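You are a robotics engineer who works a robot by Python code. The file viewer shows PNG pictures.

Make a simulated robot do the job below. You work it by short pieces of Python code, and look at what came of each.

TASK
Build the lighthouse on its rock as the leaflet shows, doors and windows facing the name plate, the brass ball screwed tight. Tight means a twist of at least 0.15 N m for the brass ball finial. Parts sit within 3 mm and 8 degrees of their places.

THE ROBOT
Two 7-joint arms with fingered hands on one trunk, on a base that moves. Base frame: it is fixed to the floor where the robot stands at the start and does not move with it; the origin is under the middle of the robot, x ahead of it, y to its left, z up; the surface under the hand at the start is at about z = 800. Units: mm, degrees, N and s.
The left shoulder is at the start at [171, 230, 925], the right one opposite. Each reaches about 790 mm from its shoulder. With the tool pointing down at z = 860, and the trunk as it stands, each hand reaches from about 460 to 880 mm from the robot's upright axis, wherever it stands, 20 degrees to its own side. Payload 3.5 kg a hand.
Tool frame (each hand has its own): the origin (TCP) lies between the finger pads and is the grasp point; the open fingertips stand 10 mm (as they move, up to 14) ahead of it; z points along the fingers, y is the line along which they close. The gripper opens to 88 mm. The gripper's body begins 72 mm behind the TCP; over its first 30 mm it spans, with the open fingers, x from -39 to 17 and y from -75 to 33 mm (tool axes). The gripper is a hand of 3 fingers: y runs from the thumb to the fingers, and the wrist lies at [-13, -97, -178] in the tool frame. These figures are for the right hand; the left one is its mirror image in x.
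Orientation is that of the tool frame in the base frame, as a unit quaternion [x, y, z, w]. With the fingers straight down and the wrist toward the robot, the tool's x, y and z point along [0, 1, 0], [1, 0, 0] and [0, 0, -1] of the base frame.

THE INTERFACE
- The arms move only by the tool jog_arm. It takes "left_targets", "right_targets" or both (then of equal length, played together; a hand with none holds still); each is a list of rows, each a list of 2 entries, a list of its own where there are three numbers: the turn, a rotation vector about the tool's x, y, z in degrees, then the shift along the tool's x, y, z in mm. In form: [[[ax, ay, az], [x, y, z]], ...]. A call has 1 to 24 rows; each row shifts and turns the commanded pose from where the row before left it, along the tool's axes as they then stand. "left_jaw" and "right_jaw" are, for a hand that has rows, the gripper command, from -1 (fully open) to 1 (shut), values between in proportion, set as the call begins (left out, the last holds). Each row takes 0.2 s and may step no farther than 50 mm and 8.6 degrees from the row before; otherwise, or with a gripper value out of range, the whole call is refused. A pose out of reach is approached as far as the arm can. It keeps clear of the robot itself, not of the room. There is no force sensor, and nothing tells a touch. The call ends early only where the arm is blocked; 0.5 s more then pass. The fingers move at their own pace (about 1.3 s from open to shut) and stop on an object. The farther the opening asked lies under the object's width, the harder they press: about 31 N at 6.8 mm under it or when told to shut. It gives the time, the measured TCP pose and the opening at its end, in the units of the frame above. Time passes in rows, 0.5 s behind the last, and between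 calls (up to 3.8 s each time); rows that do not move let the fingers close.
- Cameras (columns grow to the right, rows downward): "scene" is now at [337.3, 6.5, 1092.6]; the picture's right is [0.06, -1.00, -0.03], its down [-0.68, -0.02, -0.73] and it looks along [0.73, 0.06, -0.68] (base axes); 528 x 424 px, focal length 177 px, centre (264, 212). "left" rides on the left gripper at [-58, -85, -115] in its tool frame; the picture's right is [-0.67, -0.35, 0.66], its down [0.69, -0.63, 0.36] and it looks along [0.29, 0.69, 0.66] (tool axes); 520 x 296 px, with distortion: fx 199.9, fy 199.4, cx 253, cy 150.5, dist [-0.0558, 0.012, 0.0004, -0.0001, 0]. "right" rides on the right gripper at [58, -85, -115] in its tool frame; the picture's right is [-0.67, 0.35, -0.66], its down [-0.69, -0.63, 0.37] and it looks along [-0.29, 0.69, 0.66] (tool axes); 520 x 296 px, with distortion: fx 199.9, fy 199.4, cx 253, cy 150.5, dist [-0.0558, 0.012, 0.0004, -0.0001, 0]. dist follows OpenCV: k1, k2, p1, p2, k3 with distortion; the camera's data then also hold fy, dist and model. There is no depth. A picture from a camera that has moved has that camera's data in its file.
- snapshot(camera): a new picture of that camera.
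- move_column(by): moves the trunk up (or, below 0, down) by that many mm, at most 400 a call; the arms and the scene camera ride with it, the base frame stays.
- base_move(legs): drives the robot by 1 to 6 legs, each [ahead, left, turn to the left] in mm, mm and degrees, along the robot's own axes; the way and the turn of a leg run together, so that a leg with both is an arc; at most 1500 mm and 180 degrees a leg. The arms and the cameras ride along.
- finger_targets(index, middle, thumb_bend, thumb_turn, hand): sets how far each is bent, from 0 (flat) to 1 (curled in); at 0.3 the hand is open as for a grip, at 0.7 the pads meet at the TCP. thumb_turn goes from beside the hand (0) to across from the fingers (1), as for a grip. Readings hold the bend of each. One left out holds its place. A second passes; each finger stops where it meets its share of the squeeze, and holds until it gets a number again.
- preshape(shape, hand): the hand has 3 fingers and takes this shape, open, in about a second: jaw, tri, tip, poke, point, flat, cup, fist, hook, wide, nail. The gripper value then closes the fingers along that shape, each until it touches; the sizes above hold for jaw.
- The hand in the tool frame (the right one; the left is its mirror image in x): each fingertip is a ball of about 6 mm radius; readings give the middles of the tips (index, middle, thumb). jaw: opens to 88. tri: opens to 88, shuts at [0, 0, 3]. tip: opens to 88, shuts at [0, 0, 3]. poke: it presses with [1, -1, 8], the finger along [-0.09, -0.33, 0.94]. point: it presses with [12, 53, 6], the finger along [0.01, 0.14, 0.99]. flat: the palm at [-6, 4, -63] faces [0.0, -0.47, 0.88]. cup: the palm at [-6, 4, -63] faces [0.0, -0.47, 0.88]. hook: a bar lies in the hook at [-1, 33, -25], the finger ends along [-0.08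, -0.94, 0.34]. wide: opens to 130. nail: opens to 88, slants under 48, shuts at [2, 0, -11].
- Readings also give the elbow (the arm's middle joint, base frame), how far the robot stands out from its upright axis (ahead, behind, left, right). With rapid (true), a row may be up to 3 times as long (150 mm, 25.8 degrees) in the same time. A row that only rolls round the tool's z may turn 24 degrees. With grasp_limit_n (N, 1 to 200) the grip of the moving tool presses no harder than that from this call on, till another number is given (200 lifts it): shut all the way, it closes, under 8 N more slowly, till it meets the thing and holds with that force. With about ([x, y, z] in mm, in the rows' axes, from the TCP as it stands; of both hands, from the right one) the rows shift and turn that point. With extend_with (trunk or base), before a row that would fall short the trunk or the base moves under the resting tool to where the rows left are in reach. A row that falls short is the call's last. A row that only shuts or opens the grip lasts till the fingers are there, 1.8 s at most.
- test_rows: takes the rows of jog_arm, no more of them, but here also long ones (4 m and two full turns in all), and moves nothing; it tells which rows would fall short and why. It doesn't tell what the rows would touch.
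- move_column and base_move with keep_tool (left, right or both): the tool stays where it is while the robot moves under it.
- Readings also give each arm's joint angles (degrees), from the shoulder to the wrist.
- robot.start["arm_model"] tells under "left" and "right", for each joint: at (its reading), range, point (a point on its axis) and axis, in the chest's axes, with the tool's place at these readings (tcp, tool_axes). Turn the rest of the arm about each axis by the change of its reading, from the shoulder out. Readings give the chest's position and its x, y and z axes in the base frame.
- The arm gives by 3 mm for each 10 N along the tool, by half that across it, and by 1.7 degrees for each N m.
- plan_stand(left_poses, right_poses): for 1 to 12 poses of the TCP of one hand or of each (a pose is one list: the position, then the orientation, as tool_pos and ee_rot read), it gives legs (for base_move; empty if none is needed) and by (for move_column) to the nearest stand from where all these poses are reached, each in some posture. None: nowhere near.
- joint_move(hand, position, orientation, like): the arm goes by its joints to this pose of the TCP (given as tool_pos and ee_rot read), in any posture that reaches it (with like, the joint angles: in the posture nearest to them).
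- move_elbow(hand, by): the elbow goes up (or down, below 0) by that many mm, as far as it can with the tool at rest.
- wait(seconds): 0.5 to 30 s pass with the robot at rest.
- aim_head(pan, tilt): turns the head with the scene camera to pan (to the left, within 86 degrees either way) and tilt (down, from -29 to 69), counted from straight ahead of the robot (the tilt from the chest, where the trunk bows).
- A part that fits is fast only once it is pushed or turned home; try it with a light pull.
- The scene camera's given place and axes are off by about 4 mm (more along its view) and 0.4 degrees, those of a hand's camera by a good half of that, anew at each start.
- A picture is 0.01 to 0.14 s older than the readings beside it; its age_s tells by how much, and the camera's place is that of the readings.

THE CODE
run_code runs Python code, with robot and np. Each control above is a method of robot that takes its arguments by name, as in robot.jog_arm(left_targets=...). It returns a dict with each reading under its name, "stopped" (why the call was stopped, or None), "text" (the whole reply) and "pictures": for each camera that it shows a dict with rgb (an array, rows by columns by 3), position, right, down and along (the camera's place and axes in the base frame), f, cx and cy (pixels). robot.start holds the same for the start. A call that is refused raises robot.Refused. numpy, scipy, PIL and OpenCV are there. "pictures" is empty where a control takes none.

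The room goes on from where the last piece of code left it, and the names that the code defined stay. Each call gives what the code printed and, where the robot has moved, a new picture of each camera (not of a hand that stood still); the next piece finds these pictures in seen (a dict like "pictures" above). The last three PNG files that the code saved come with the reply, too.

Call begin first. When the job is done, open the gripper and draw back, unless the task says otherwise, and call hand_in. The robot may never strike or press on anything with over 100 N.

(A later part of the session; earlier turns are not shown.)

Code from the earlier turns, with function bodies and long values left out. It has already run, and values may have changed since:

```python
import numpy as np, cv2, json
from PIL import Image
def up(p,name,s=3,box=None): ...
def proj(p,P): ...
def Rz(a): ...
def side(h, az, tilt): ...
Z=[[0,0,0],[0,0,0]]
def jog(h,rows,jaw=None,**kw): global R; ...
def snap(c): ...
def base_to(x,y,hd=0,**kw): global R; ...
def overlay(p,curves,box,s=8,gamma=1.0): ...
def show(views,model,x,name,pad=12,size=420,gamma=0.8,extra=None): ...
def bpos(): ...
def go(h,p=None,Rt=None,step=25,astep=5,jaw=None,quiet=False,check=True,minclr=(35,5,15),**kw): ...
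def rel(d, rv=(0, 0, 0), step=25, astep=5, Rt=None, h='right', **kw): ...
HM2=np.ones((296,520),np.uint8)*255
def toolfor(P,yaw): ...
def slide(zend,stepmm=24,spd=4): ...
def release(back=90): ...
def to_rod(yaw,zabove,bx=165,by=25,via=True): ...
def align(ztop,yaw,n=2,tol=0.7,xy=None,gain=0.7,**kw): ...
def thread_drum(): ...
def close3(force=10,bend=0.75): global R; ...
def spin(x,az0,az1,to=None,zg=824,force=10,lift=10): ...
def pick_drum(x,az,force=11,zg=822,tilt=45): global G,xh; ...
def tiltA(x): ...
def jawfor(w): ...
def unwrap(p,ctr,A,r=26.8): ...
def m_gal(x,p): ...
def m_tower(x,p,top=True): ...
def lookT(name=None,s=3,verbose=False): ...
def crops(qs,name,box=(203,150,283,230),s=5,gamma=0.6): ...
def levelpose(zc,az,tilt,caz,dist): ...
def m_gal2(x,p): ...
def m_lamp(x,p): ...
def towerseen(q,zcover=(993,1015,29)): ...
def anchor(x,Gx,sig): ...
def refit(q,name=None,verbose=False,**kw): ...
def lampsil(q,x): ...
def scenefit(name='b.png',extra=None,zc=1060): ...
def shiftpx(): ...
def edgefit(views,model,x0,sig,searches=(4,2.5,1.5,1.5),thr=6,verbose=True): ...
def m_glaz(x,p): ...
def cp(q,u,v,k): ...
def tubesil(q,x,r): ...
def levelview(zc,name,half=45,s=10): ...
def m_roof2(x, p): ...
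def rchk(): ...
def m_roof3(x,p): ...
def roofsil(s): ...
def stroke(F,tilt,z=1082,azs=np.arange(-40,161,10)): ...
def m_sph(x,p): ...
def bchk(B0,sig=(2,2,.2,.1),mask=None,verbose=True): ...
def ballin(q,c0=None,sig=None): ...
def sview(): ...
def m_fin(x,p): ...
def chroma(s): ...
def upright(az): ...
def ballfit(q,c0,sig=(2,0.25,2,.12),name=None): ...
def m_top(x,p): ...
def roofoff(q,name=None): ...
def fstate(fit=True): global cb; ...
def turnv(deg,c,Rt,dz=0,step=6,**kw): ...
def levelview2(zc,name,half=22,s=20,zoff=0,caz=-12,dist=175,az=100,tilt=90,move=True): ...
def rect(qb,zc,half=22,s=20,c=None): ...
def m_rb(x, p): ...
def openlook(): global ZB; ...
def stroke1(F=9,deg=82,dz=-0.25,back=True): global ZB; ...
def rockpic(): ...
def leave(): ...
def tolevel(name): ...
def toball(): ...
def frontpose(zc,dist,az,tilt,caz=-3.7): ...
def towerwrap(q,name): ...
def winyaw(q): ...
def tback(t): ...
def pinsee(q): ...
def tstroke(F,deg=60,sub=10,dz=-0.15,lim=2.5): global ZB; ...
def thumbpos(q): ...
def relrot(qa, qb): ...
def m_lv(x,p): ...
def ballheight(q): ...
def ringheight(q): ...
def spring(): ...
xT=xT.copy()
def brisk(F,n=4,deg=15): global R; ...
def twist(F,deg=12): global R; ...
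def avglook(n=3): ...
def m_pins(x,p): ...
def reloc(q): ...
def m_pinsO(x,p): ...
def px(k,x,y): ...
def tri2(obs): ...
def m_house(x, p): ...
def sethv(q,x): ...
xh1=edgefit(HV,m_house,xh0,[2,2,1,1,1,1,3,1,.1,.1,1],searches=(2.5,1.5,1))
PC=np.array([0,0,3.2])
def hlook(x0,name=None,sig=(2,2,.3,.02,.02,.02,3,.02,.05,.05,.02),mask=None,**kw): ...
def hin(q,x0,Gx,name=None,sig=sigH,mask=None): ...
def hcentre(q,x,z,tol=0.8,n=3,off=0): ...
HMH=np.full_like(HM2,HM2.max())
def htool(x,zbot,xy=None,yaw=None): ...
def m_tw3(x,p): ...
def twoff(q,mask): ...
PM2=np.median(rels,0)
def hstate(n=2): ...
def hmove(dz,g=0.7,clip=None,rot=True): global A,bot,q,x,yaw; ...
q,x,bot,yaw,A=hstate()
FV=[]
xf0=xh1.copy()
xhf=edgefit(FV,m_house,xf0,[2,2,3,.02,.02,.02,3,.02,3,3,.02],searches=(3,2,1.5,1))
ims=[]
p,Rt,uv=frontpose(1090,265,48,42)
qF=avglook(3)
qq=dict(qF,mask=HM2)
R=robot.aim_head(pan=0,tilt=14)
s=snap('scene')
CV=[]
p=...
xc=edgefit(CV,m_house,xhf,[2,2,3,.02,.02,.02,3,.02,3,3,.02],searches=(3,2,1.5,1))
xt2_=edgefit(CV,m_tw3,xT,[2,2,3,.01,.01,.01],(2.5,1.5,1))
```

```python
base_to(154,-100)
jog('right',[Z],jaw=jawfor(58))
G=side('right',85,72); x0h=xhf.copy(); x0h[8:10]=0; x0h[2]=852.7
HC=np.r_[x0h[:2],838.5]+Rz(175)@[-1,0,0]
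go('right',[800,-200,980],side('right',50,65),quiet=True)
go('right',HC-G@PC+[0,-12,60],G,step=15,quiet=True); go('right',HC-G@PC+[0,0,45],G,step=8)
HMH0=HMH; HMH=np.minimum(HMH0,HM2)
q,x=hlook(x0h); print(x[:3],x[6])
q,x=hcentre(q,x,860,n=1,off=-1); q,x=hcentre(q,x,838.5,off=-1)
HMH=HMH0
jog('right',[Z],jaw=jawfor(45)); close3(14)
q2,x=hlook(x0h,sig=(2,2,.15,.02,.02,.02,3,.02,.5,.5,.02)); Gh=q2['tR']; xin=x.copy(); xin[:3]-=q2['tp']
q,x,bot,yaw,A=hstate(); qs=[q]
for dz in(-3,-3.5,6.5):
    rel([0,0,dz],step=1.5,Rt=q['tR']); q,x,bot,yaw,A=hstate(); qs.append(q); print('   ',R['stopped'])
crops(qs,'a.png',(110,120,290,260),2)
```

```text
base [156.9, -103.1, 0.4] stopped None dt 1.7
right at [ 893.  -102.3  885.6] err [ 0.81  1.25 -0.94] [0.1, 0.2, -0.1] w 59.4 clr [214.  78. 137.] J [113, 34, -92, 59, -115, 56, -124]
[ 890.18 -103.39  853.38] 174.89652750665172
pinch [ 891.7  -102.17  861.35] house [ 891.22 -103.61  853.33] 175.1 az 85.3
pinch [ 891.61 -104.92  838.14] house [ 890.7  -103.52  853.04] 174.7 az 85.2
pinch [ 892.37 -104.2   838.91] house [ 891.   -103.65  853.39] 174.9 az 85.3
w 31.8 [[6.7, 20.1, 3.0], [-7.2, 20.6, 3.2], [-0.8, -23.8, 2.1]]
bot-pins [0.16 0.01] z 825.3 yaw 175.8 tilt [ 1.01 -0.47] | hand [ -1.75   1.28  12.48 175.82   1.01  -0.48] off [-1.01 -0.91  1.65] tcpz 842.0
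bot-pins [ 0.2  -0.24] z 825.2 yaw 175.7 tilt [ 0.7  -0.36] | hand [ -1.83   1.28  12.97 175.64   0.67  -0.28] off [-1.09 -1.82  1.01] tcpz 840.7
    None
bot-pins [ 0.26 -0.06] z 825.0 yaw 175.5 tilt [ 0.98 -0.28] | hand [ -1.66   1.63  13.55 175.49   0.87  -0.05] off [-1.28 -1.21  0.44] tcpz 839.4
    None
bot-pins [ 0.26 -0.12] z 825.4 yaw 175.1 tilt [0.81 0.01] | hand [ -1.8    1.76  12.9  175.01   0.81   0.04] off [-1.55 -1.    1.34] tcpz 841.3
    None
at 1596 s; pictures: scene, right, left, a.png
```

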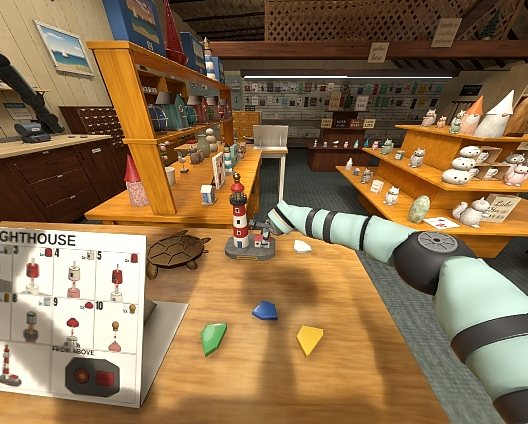

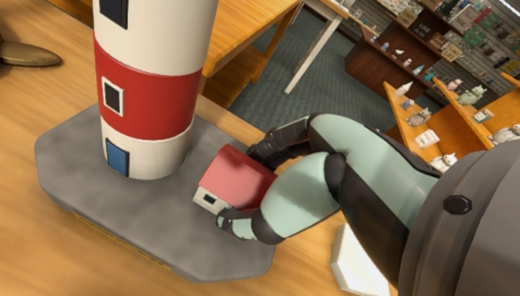

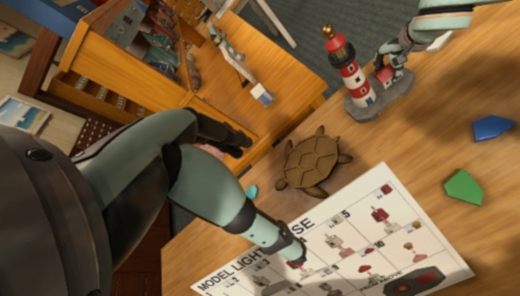

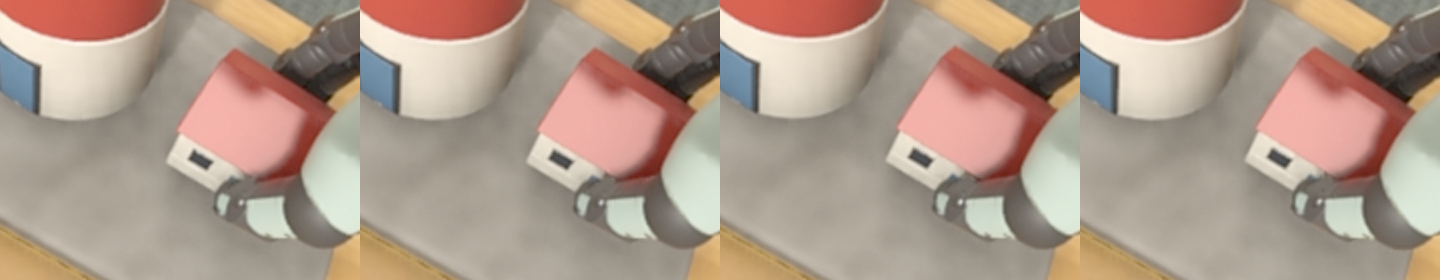

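```python
rel([0,0,-1],step=1.5,Rt=q['tR'])
jog('right',[Z,Z],jaw=jawfor(62),grasp_limit_n=200)
rel([0,-8,48],step=6,Rt=q['tR'])
go('right',[850,-160,890],side('right',72,62),step=12,quiet=True)
q_=avglook(3); o=twoff(q_,HM2); q_['mask']=HM2; sethv(q_,xf0)
xc=edgefit([q_],m_house,np.r_[xhf[:3]+o,xhf[3:]],[1,1,.7,.02,.02,.02,3,.02,2,2,.02],searches=(2.5,1.5,1),verbose=False)
print('house off pins',xc[:2]-o[:2]-PM2,'bottom',xc[2]-xc[7]-o[2],'yaw',xc[6],'tilt',xc[8:10])
go('right',[760,-130,980],side('right',40,50),quiet=True)
p,Rt,uv=frontpose(1085,250,32,42); go('right',p+[0,-25,0],Rt)
qF=avglook(3); up(qF,'a.png',3); o=towerwrap(qF,'b.png')
go('right',bpos()+[520,-230,1150],side('right',15,55))
jog('right',[Z],jaw=-1); base_to(90,-80)
print(R['right_gripper_width'],R['left_gripper_width'],R['right_tool_pos'])
```

```text
house off pins [-0.72 -0.96] bottom 826.5437006680409 yaw 173.9706553519048 tilt [-0.71  0.18]
right at [728.9 -77.6 968.2] err [-0.64  2.04  1.01] [0.0, -0.1, 0.0] w 62.4 clr [104. 223. 187.] J [137, 35, -104, 110, -151, 103, -28]
fit [897.43 -26.13 825.53  42.12  28.2   17.78] n [101] medabs [0.23]
right at [ 675.6 -334.3 1148.9] err [-1.  -1.4 -1.1] [0.1, 0.3, -0.0] w 62.5 clr [385. 385. 199.] J [159, 78, -104, 116, -138, 126, -79]
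base [87.7, -83.7, -0.1] stopped None dt 1.6
86.6 87.6 [606.1, -315.6, 1150.1]
at 1611 s; pictures: scene, right, left, a.png, b.png
```

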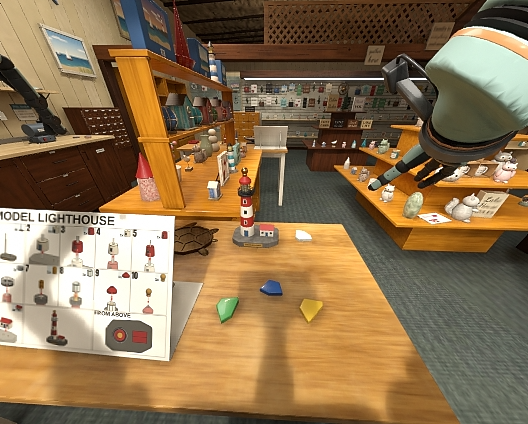

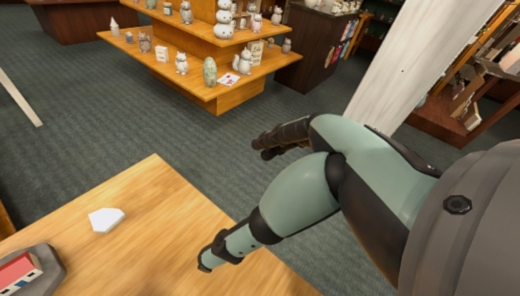

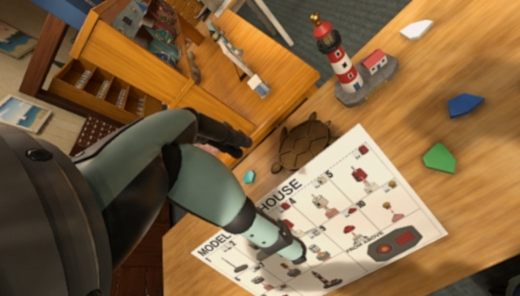

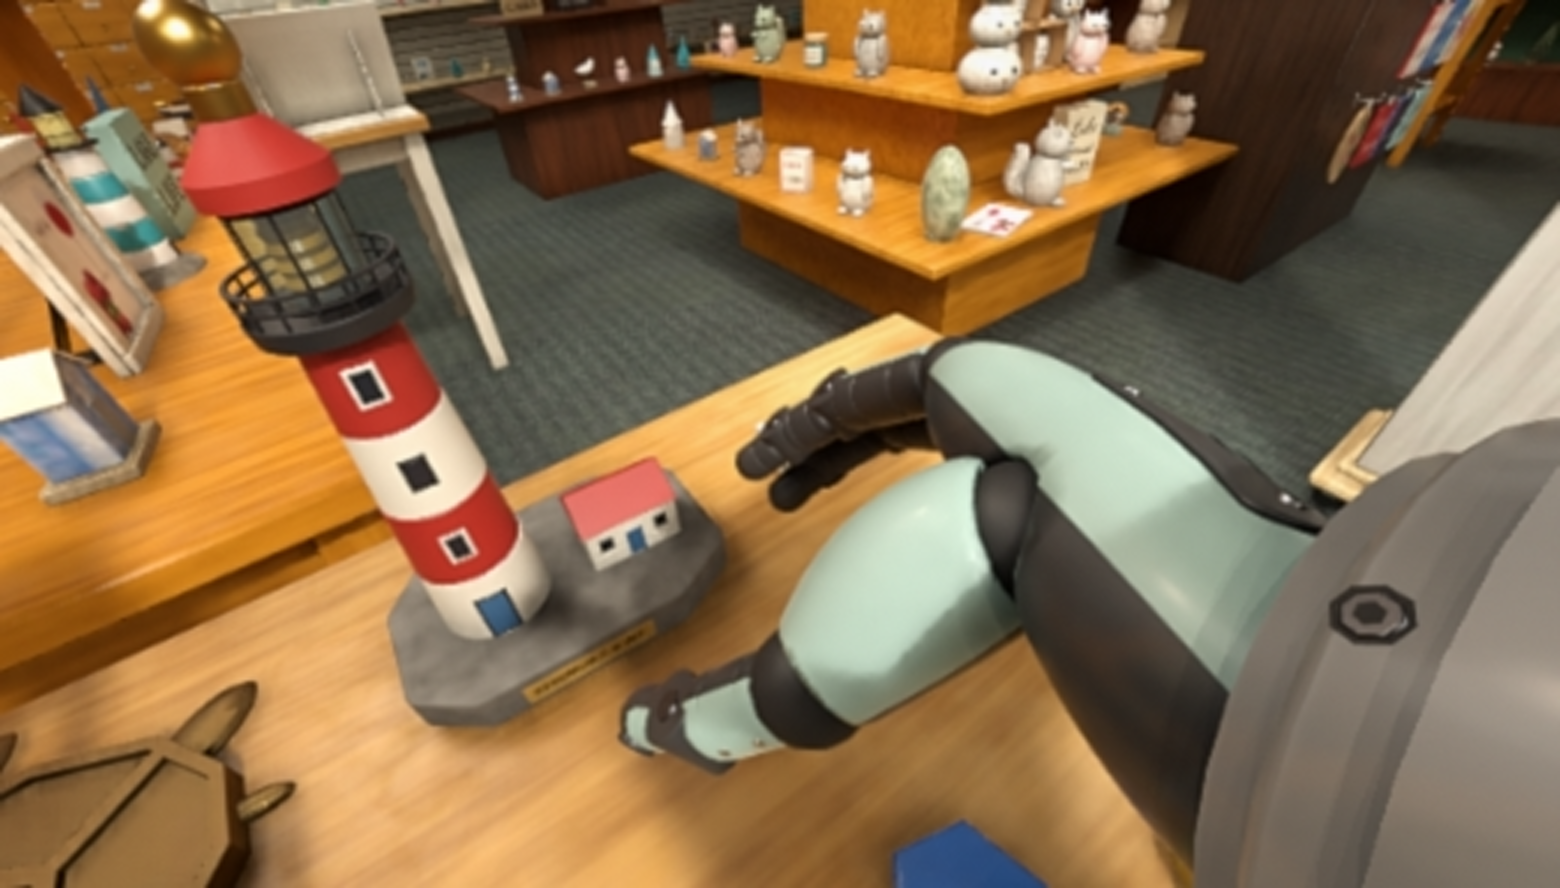

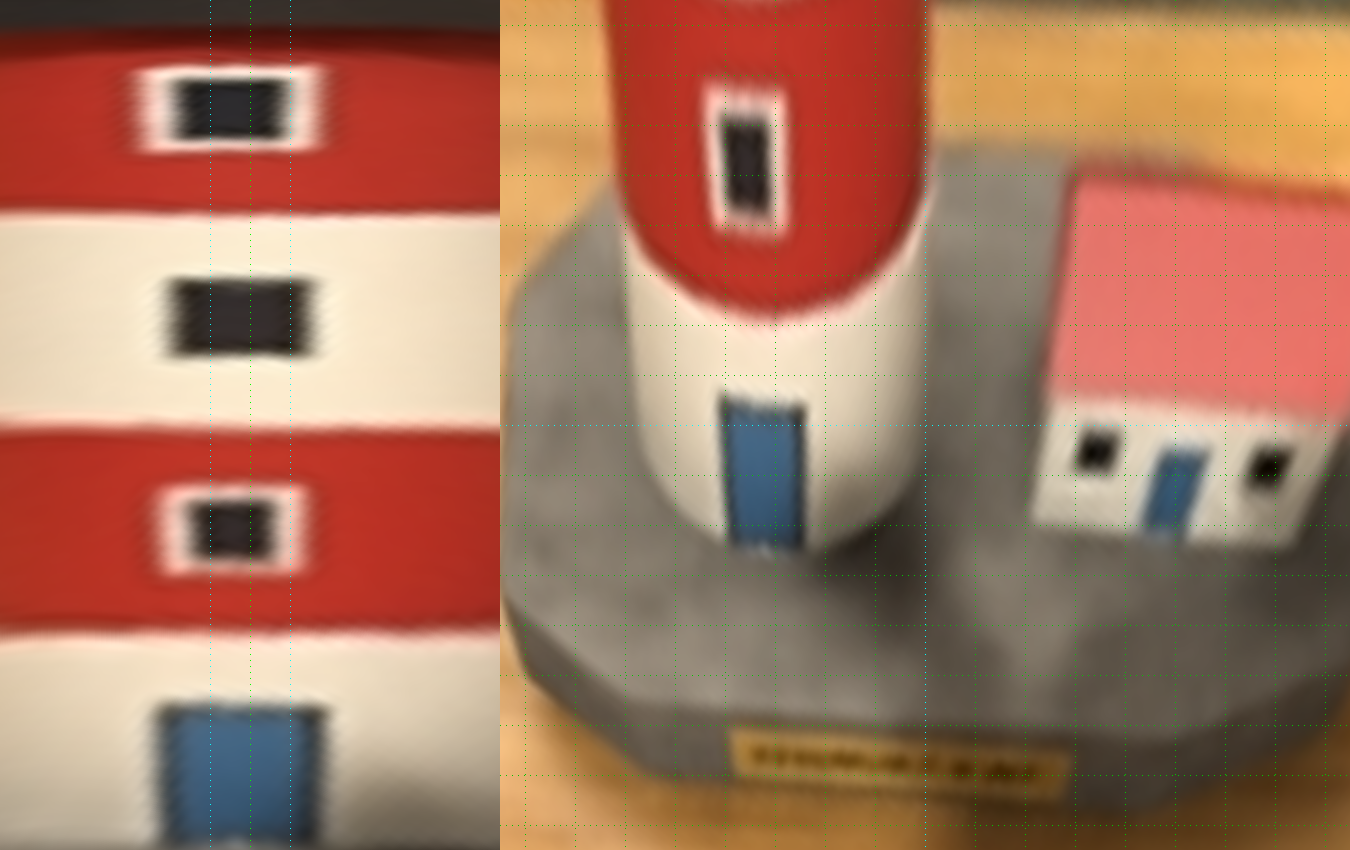

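Request:
hand_in()

```text
Handed in.
```

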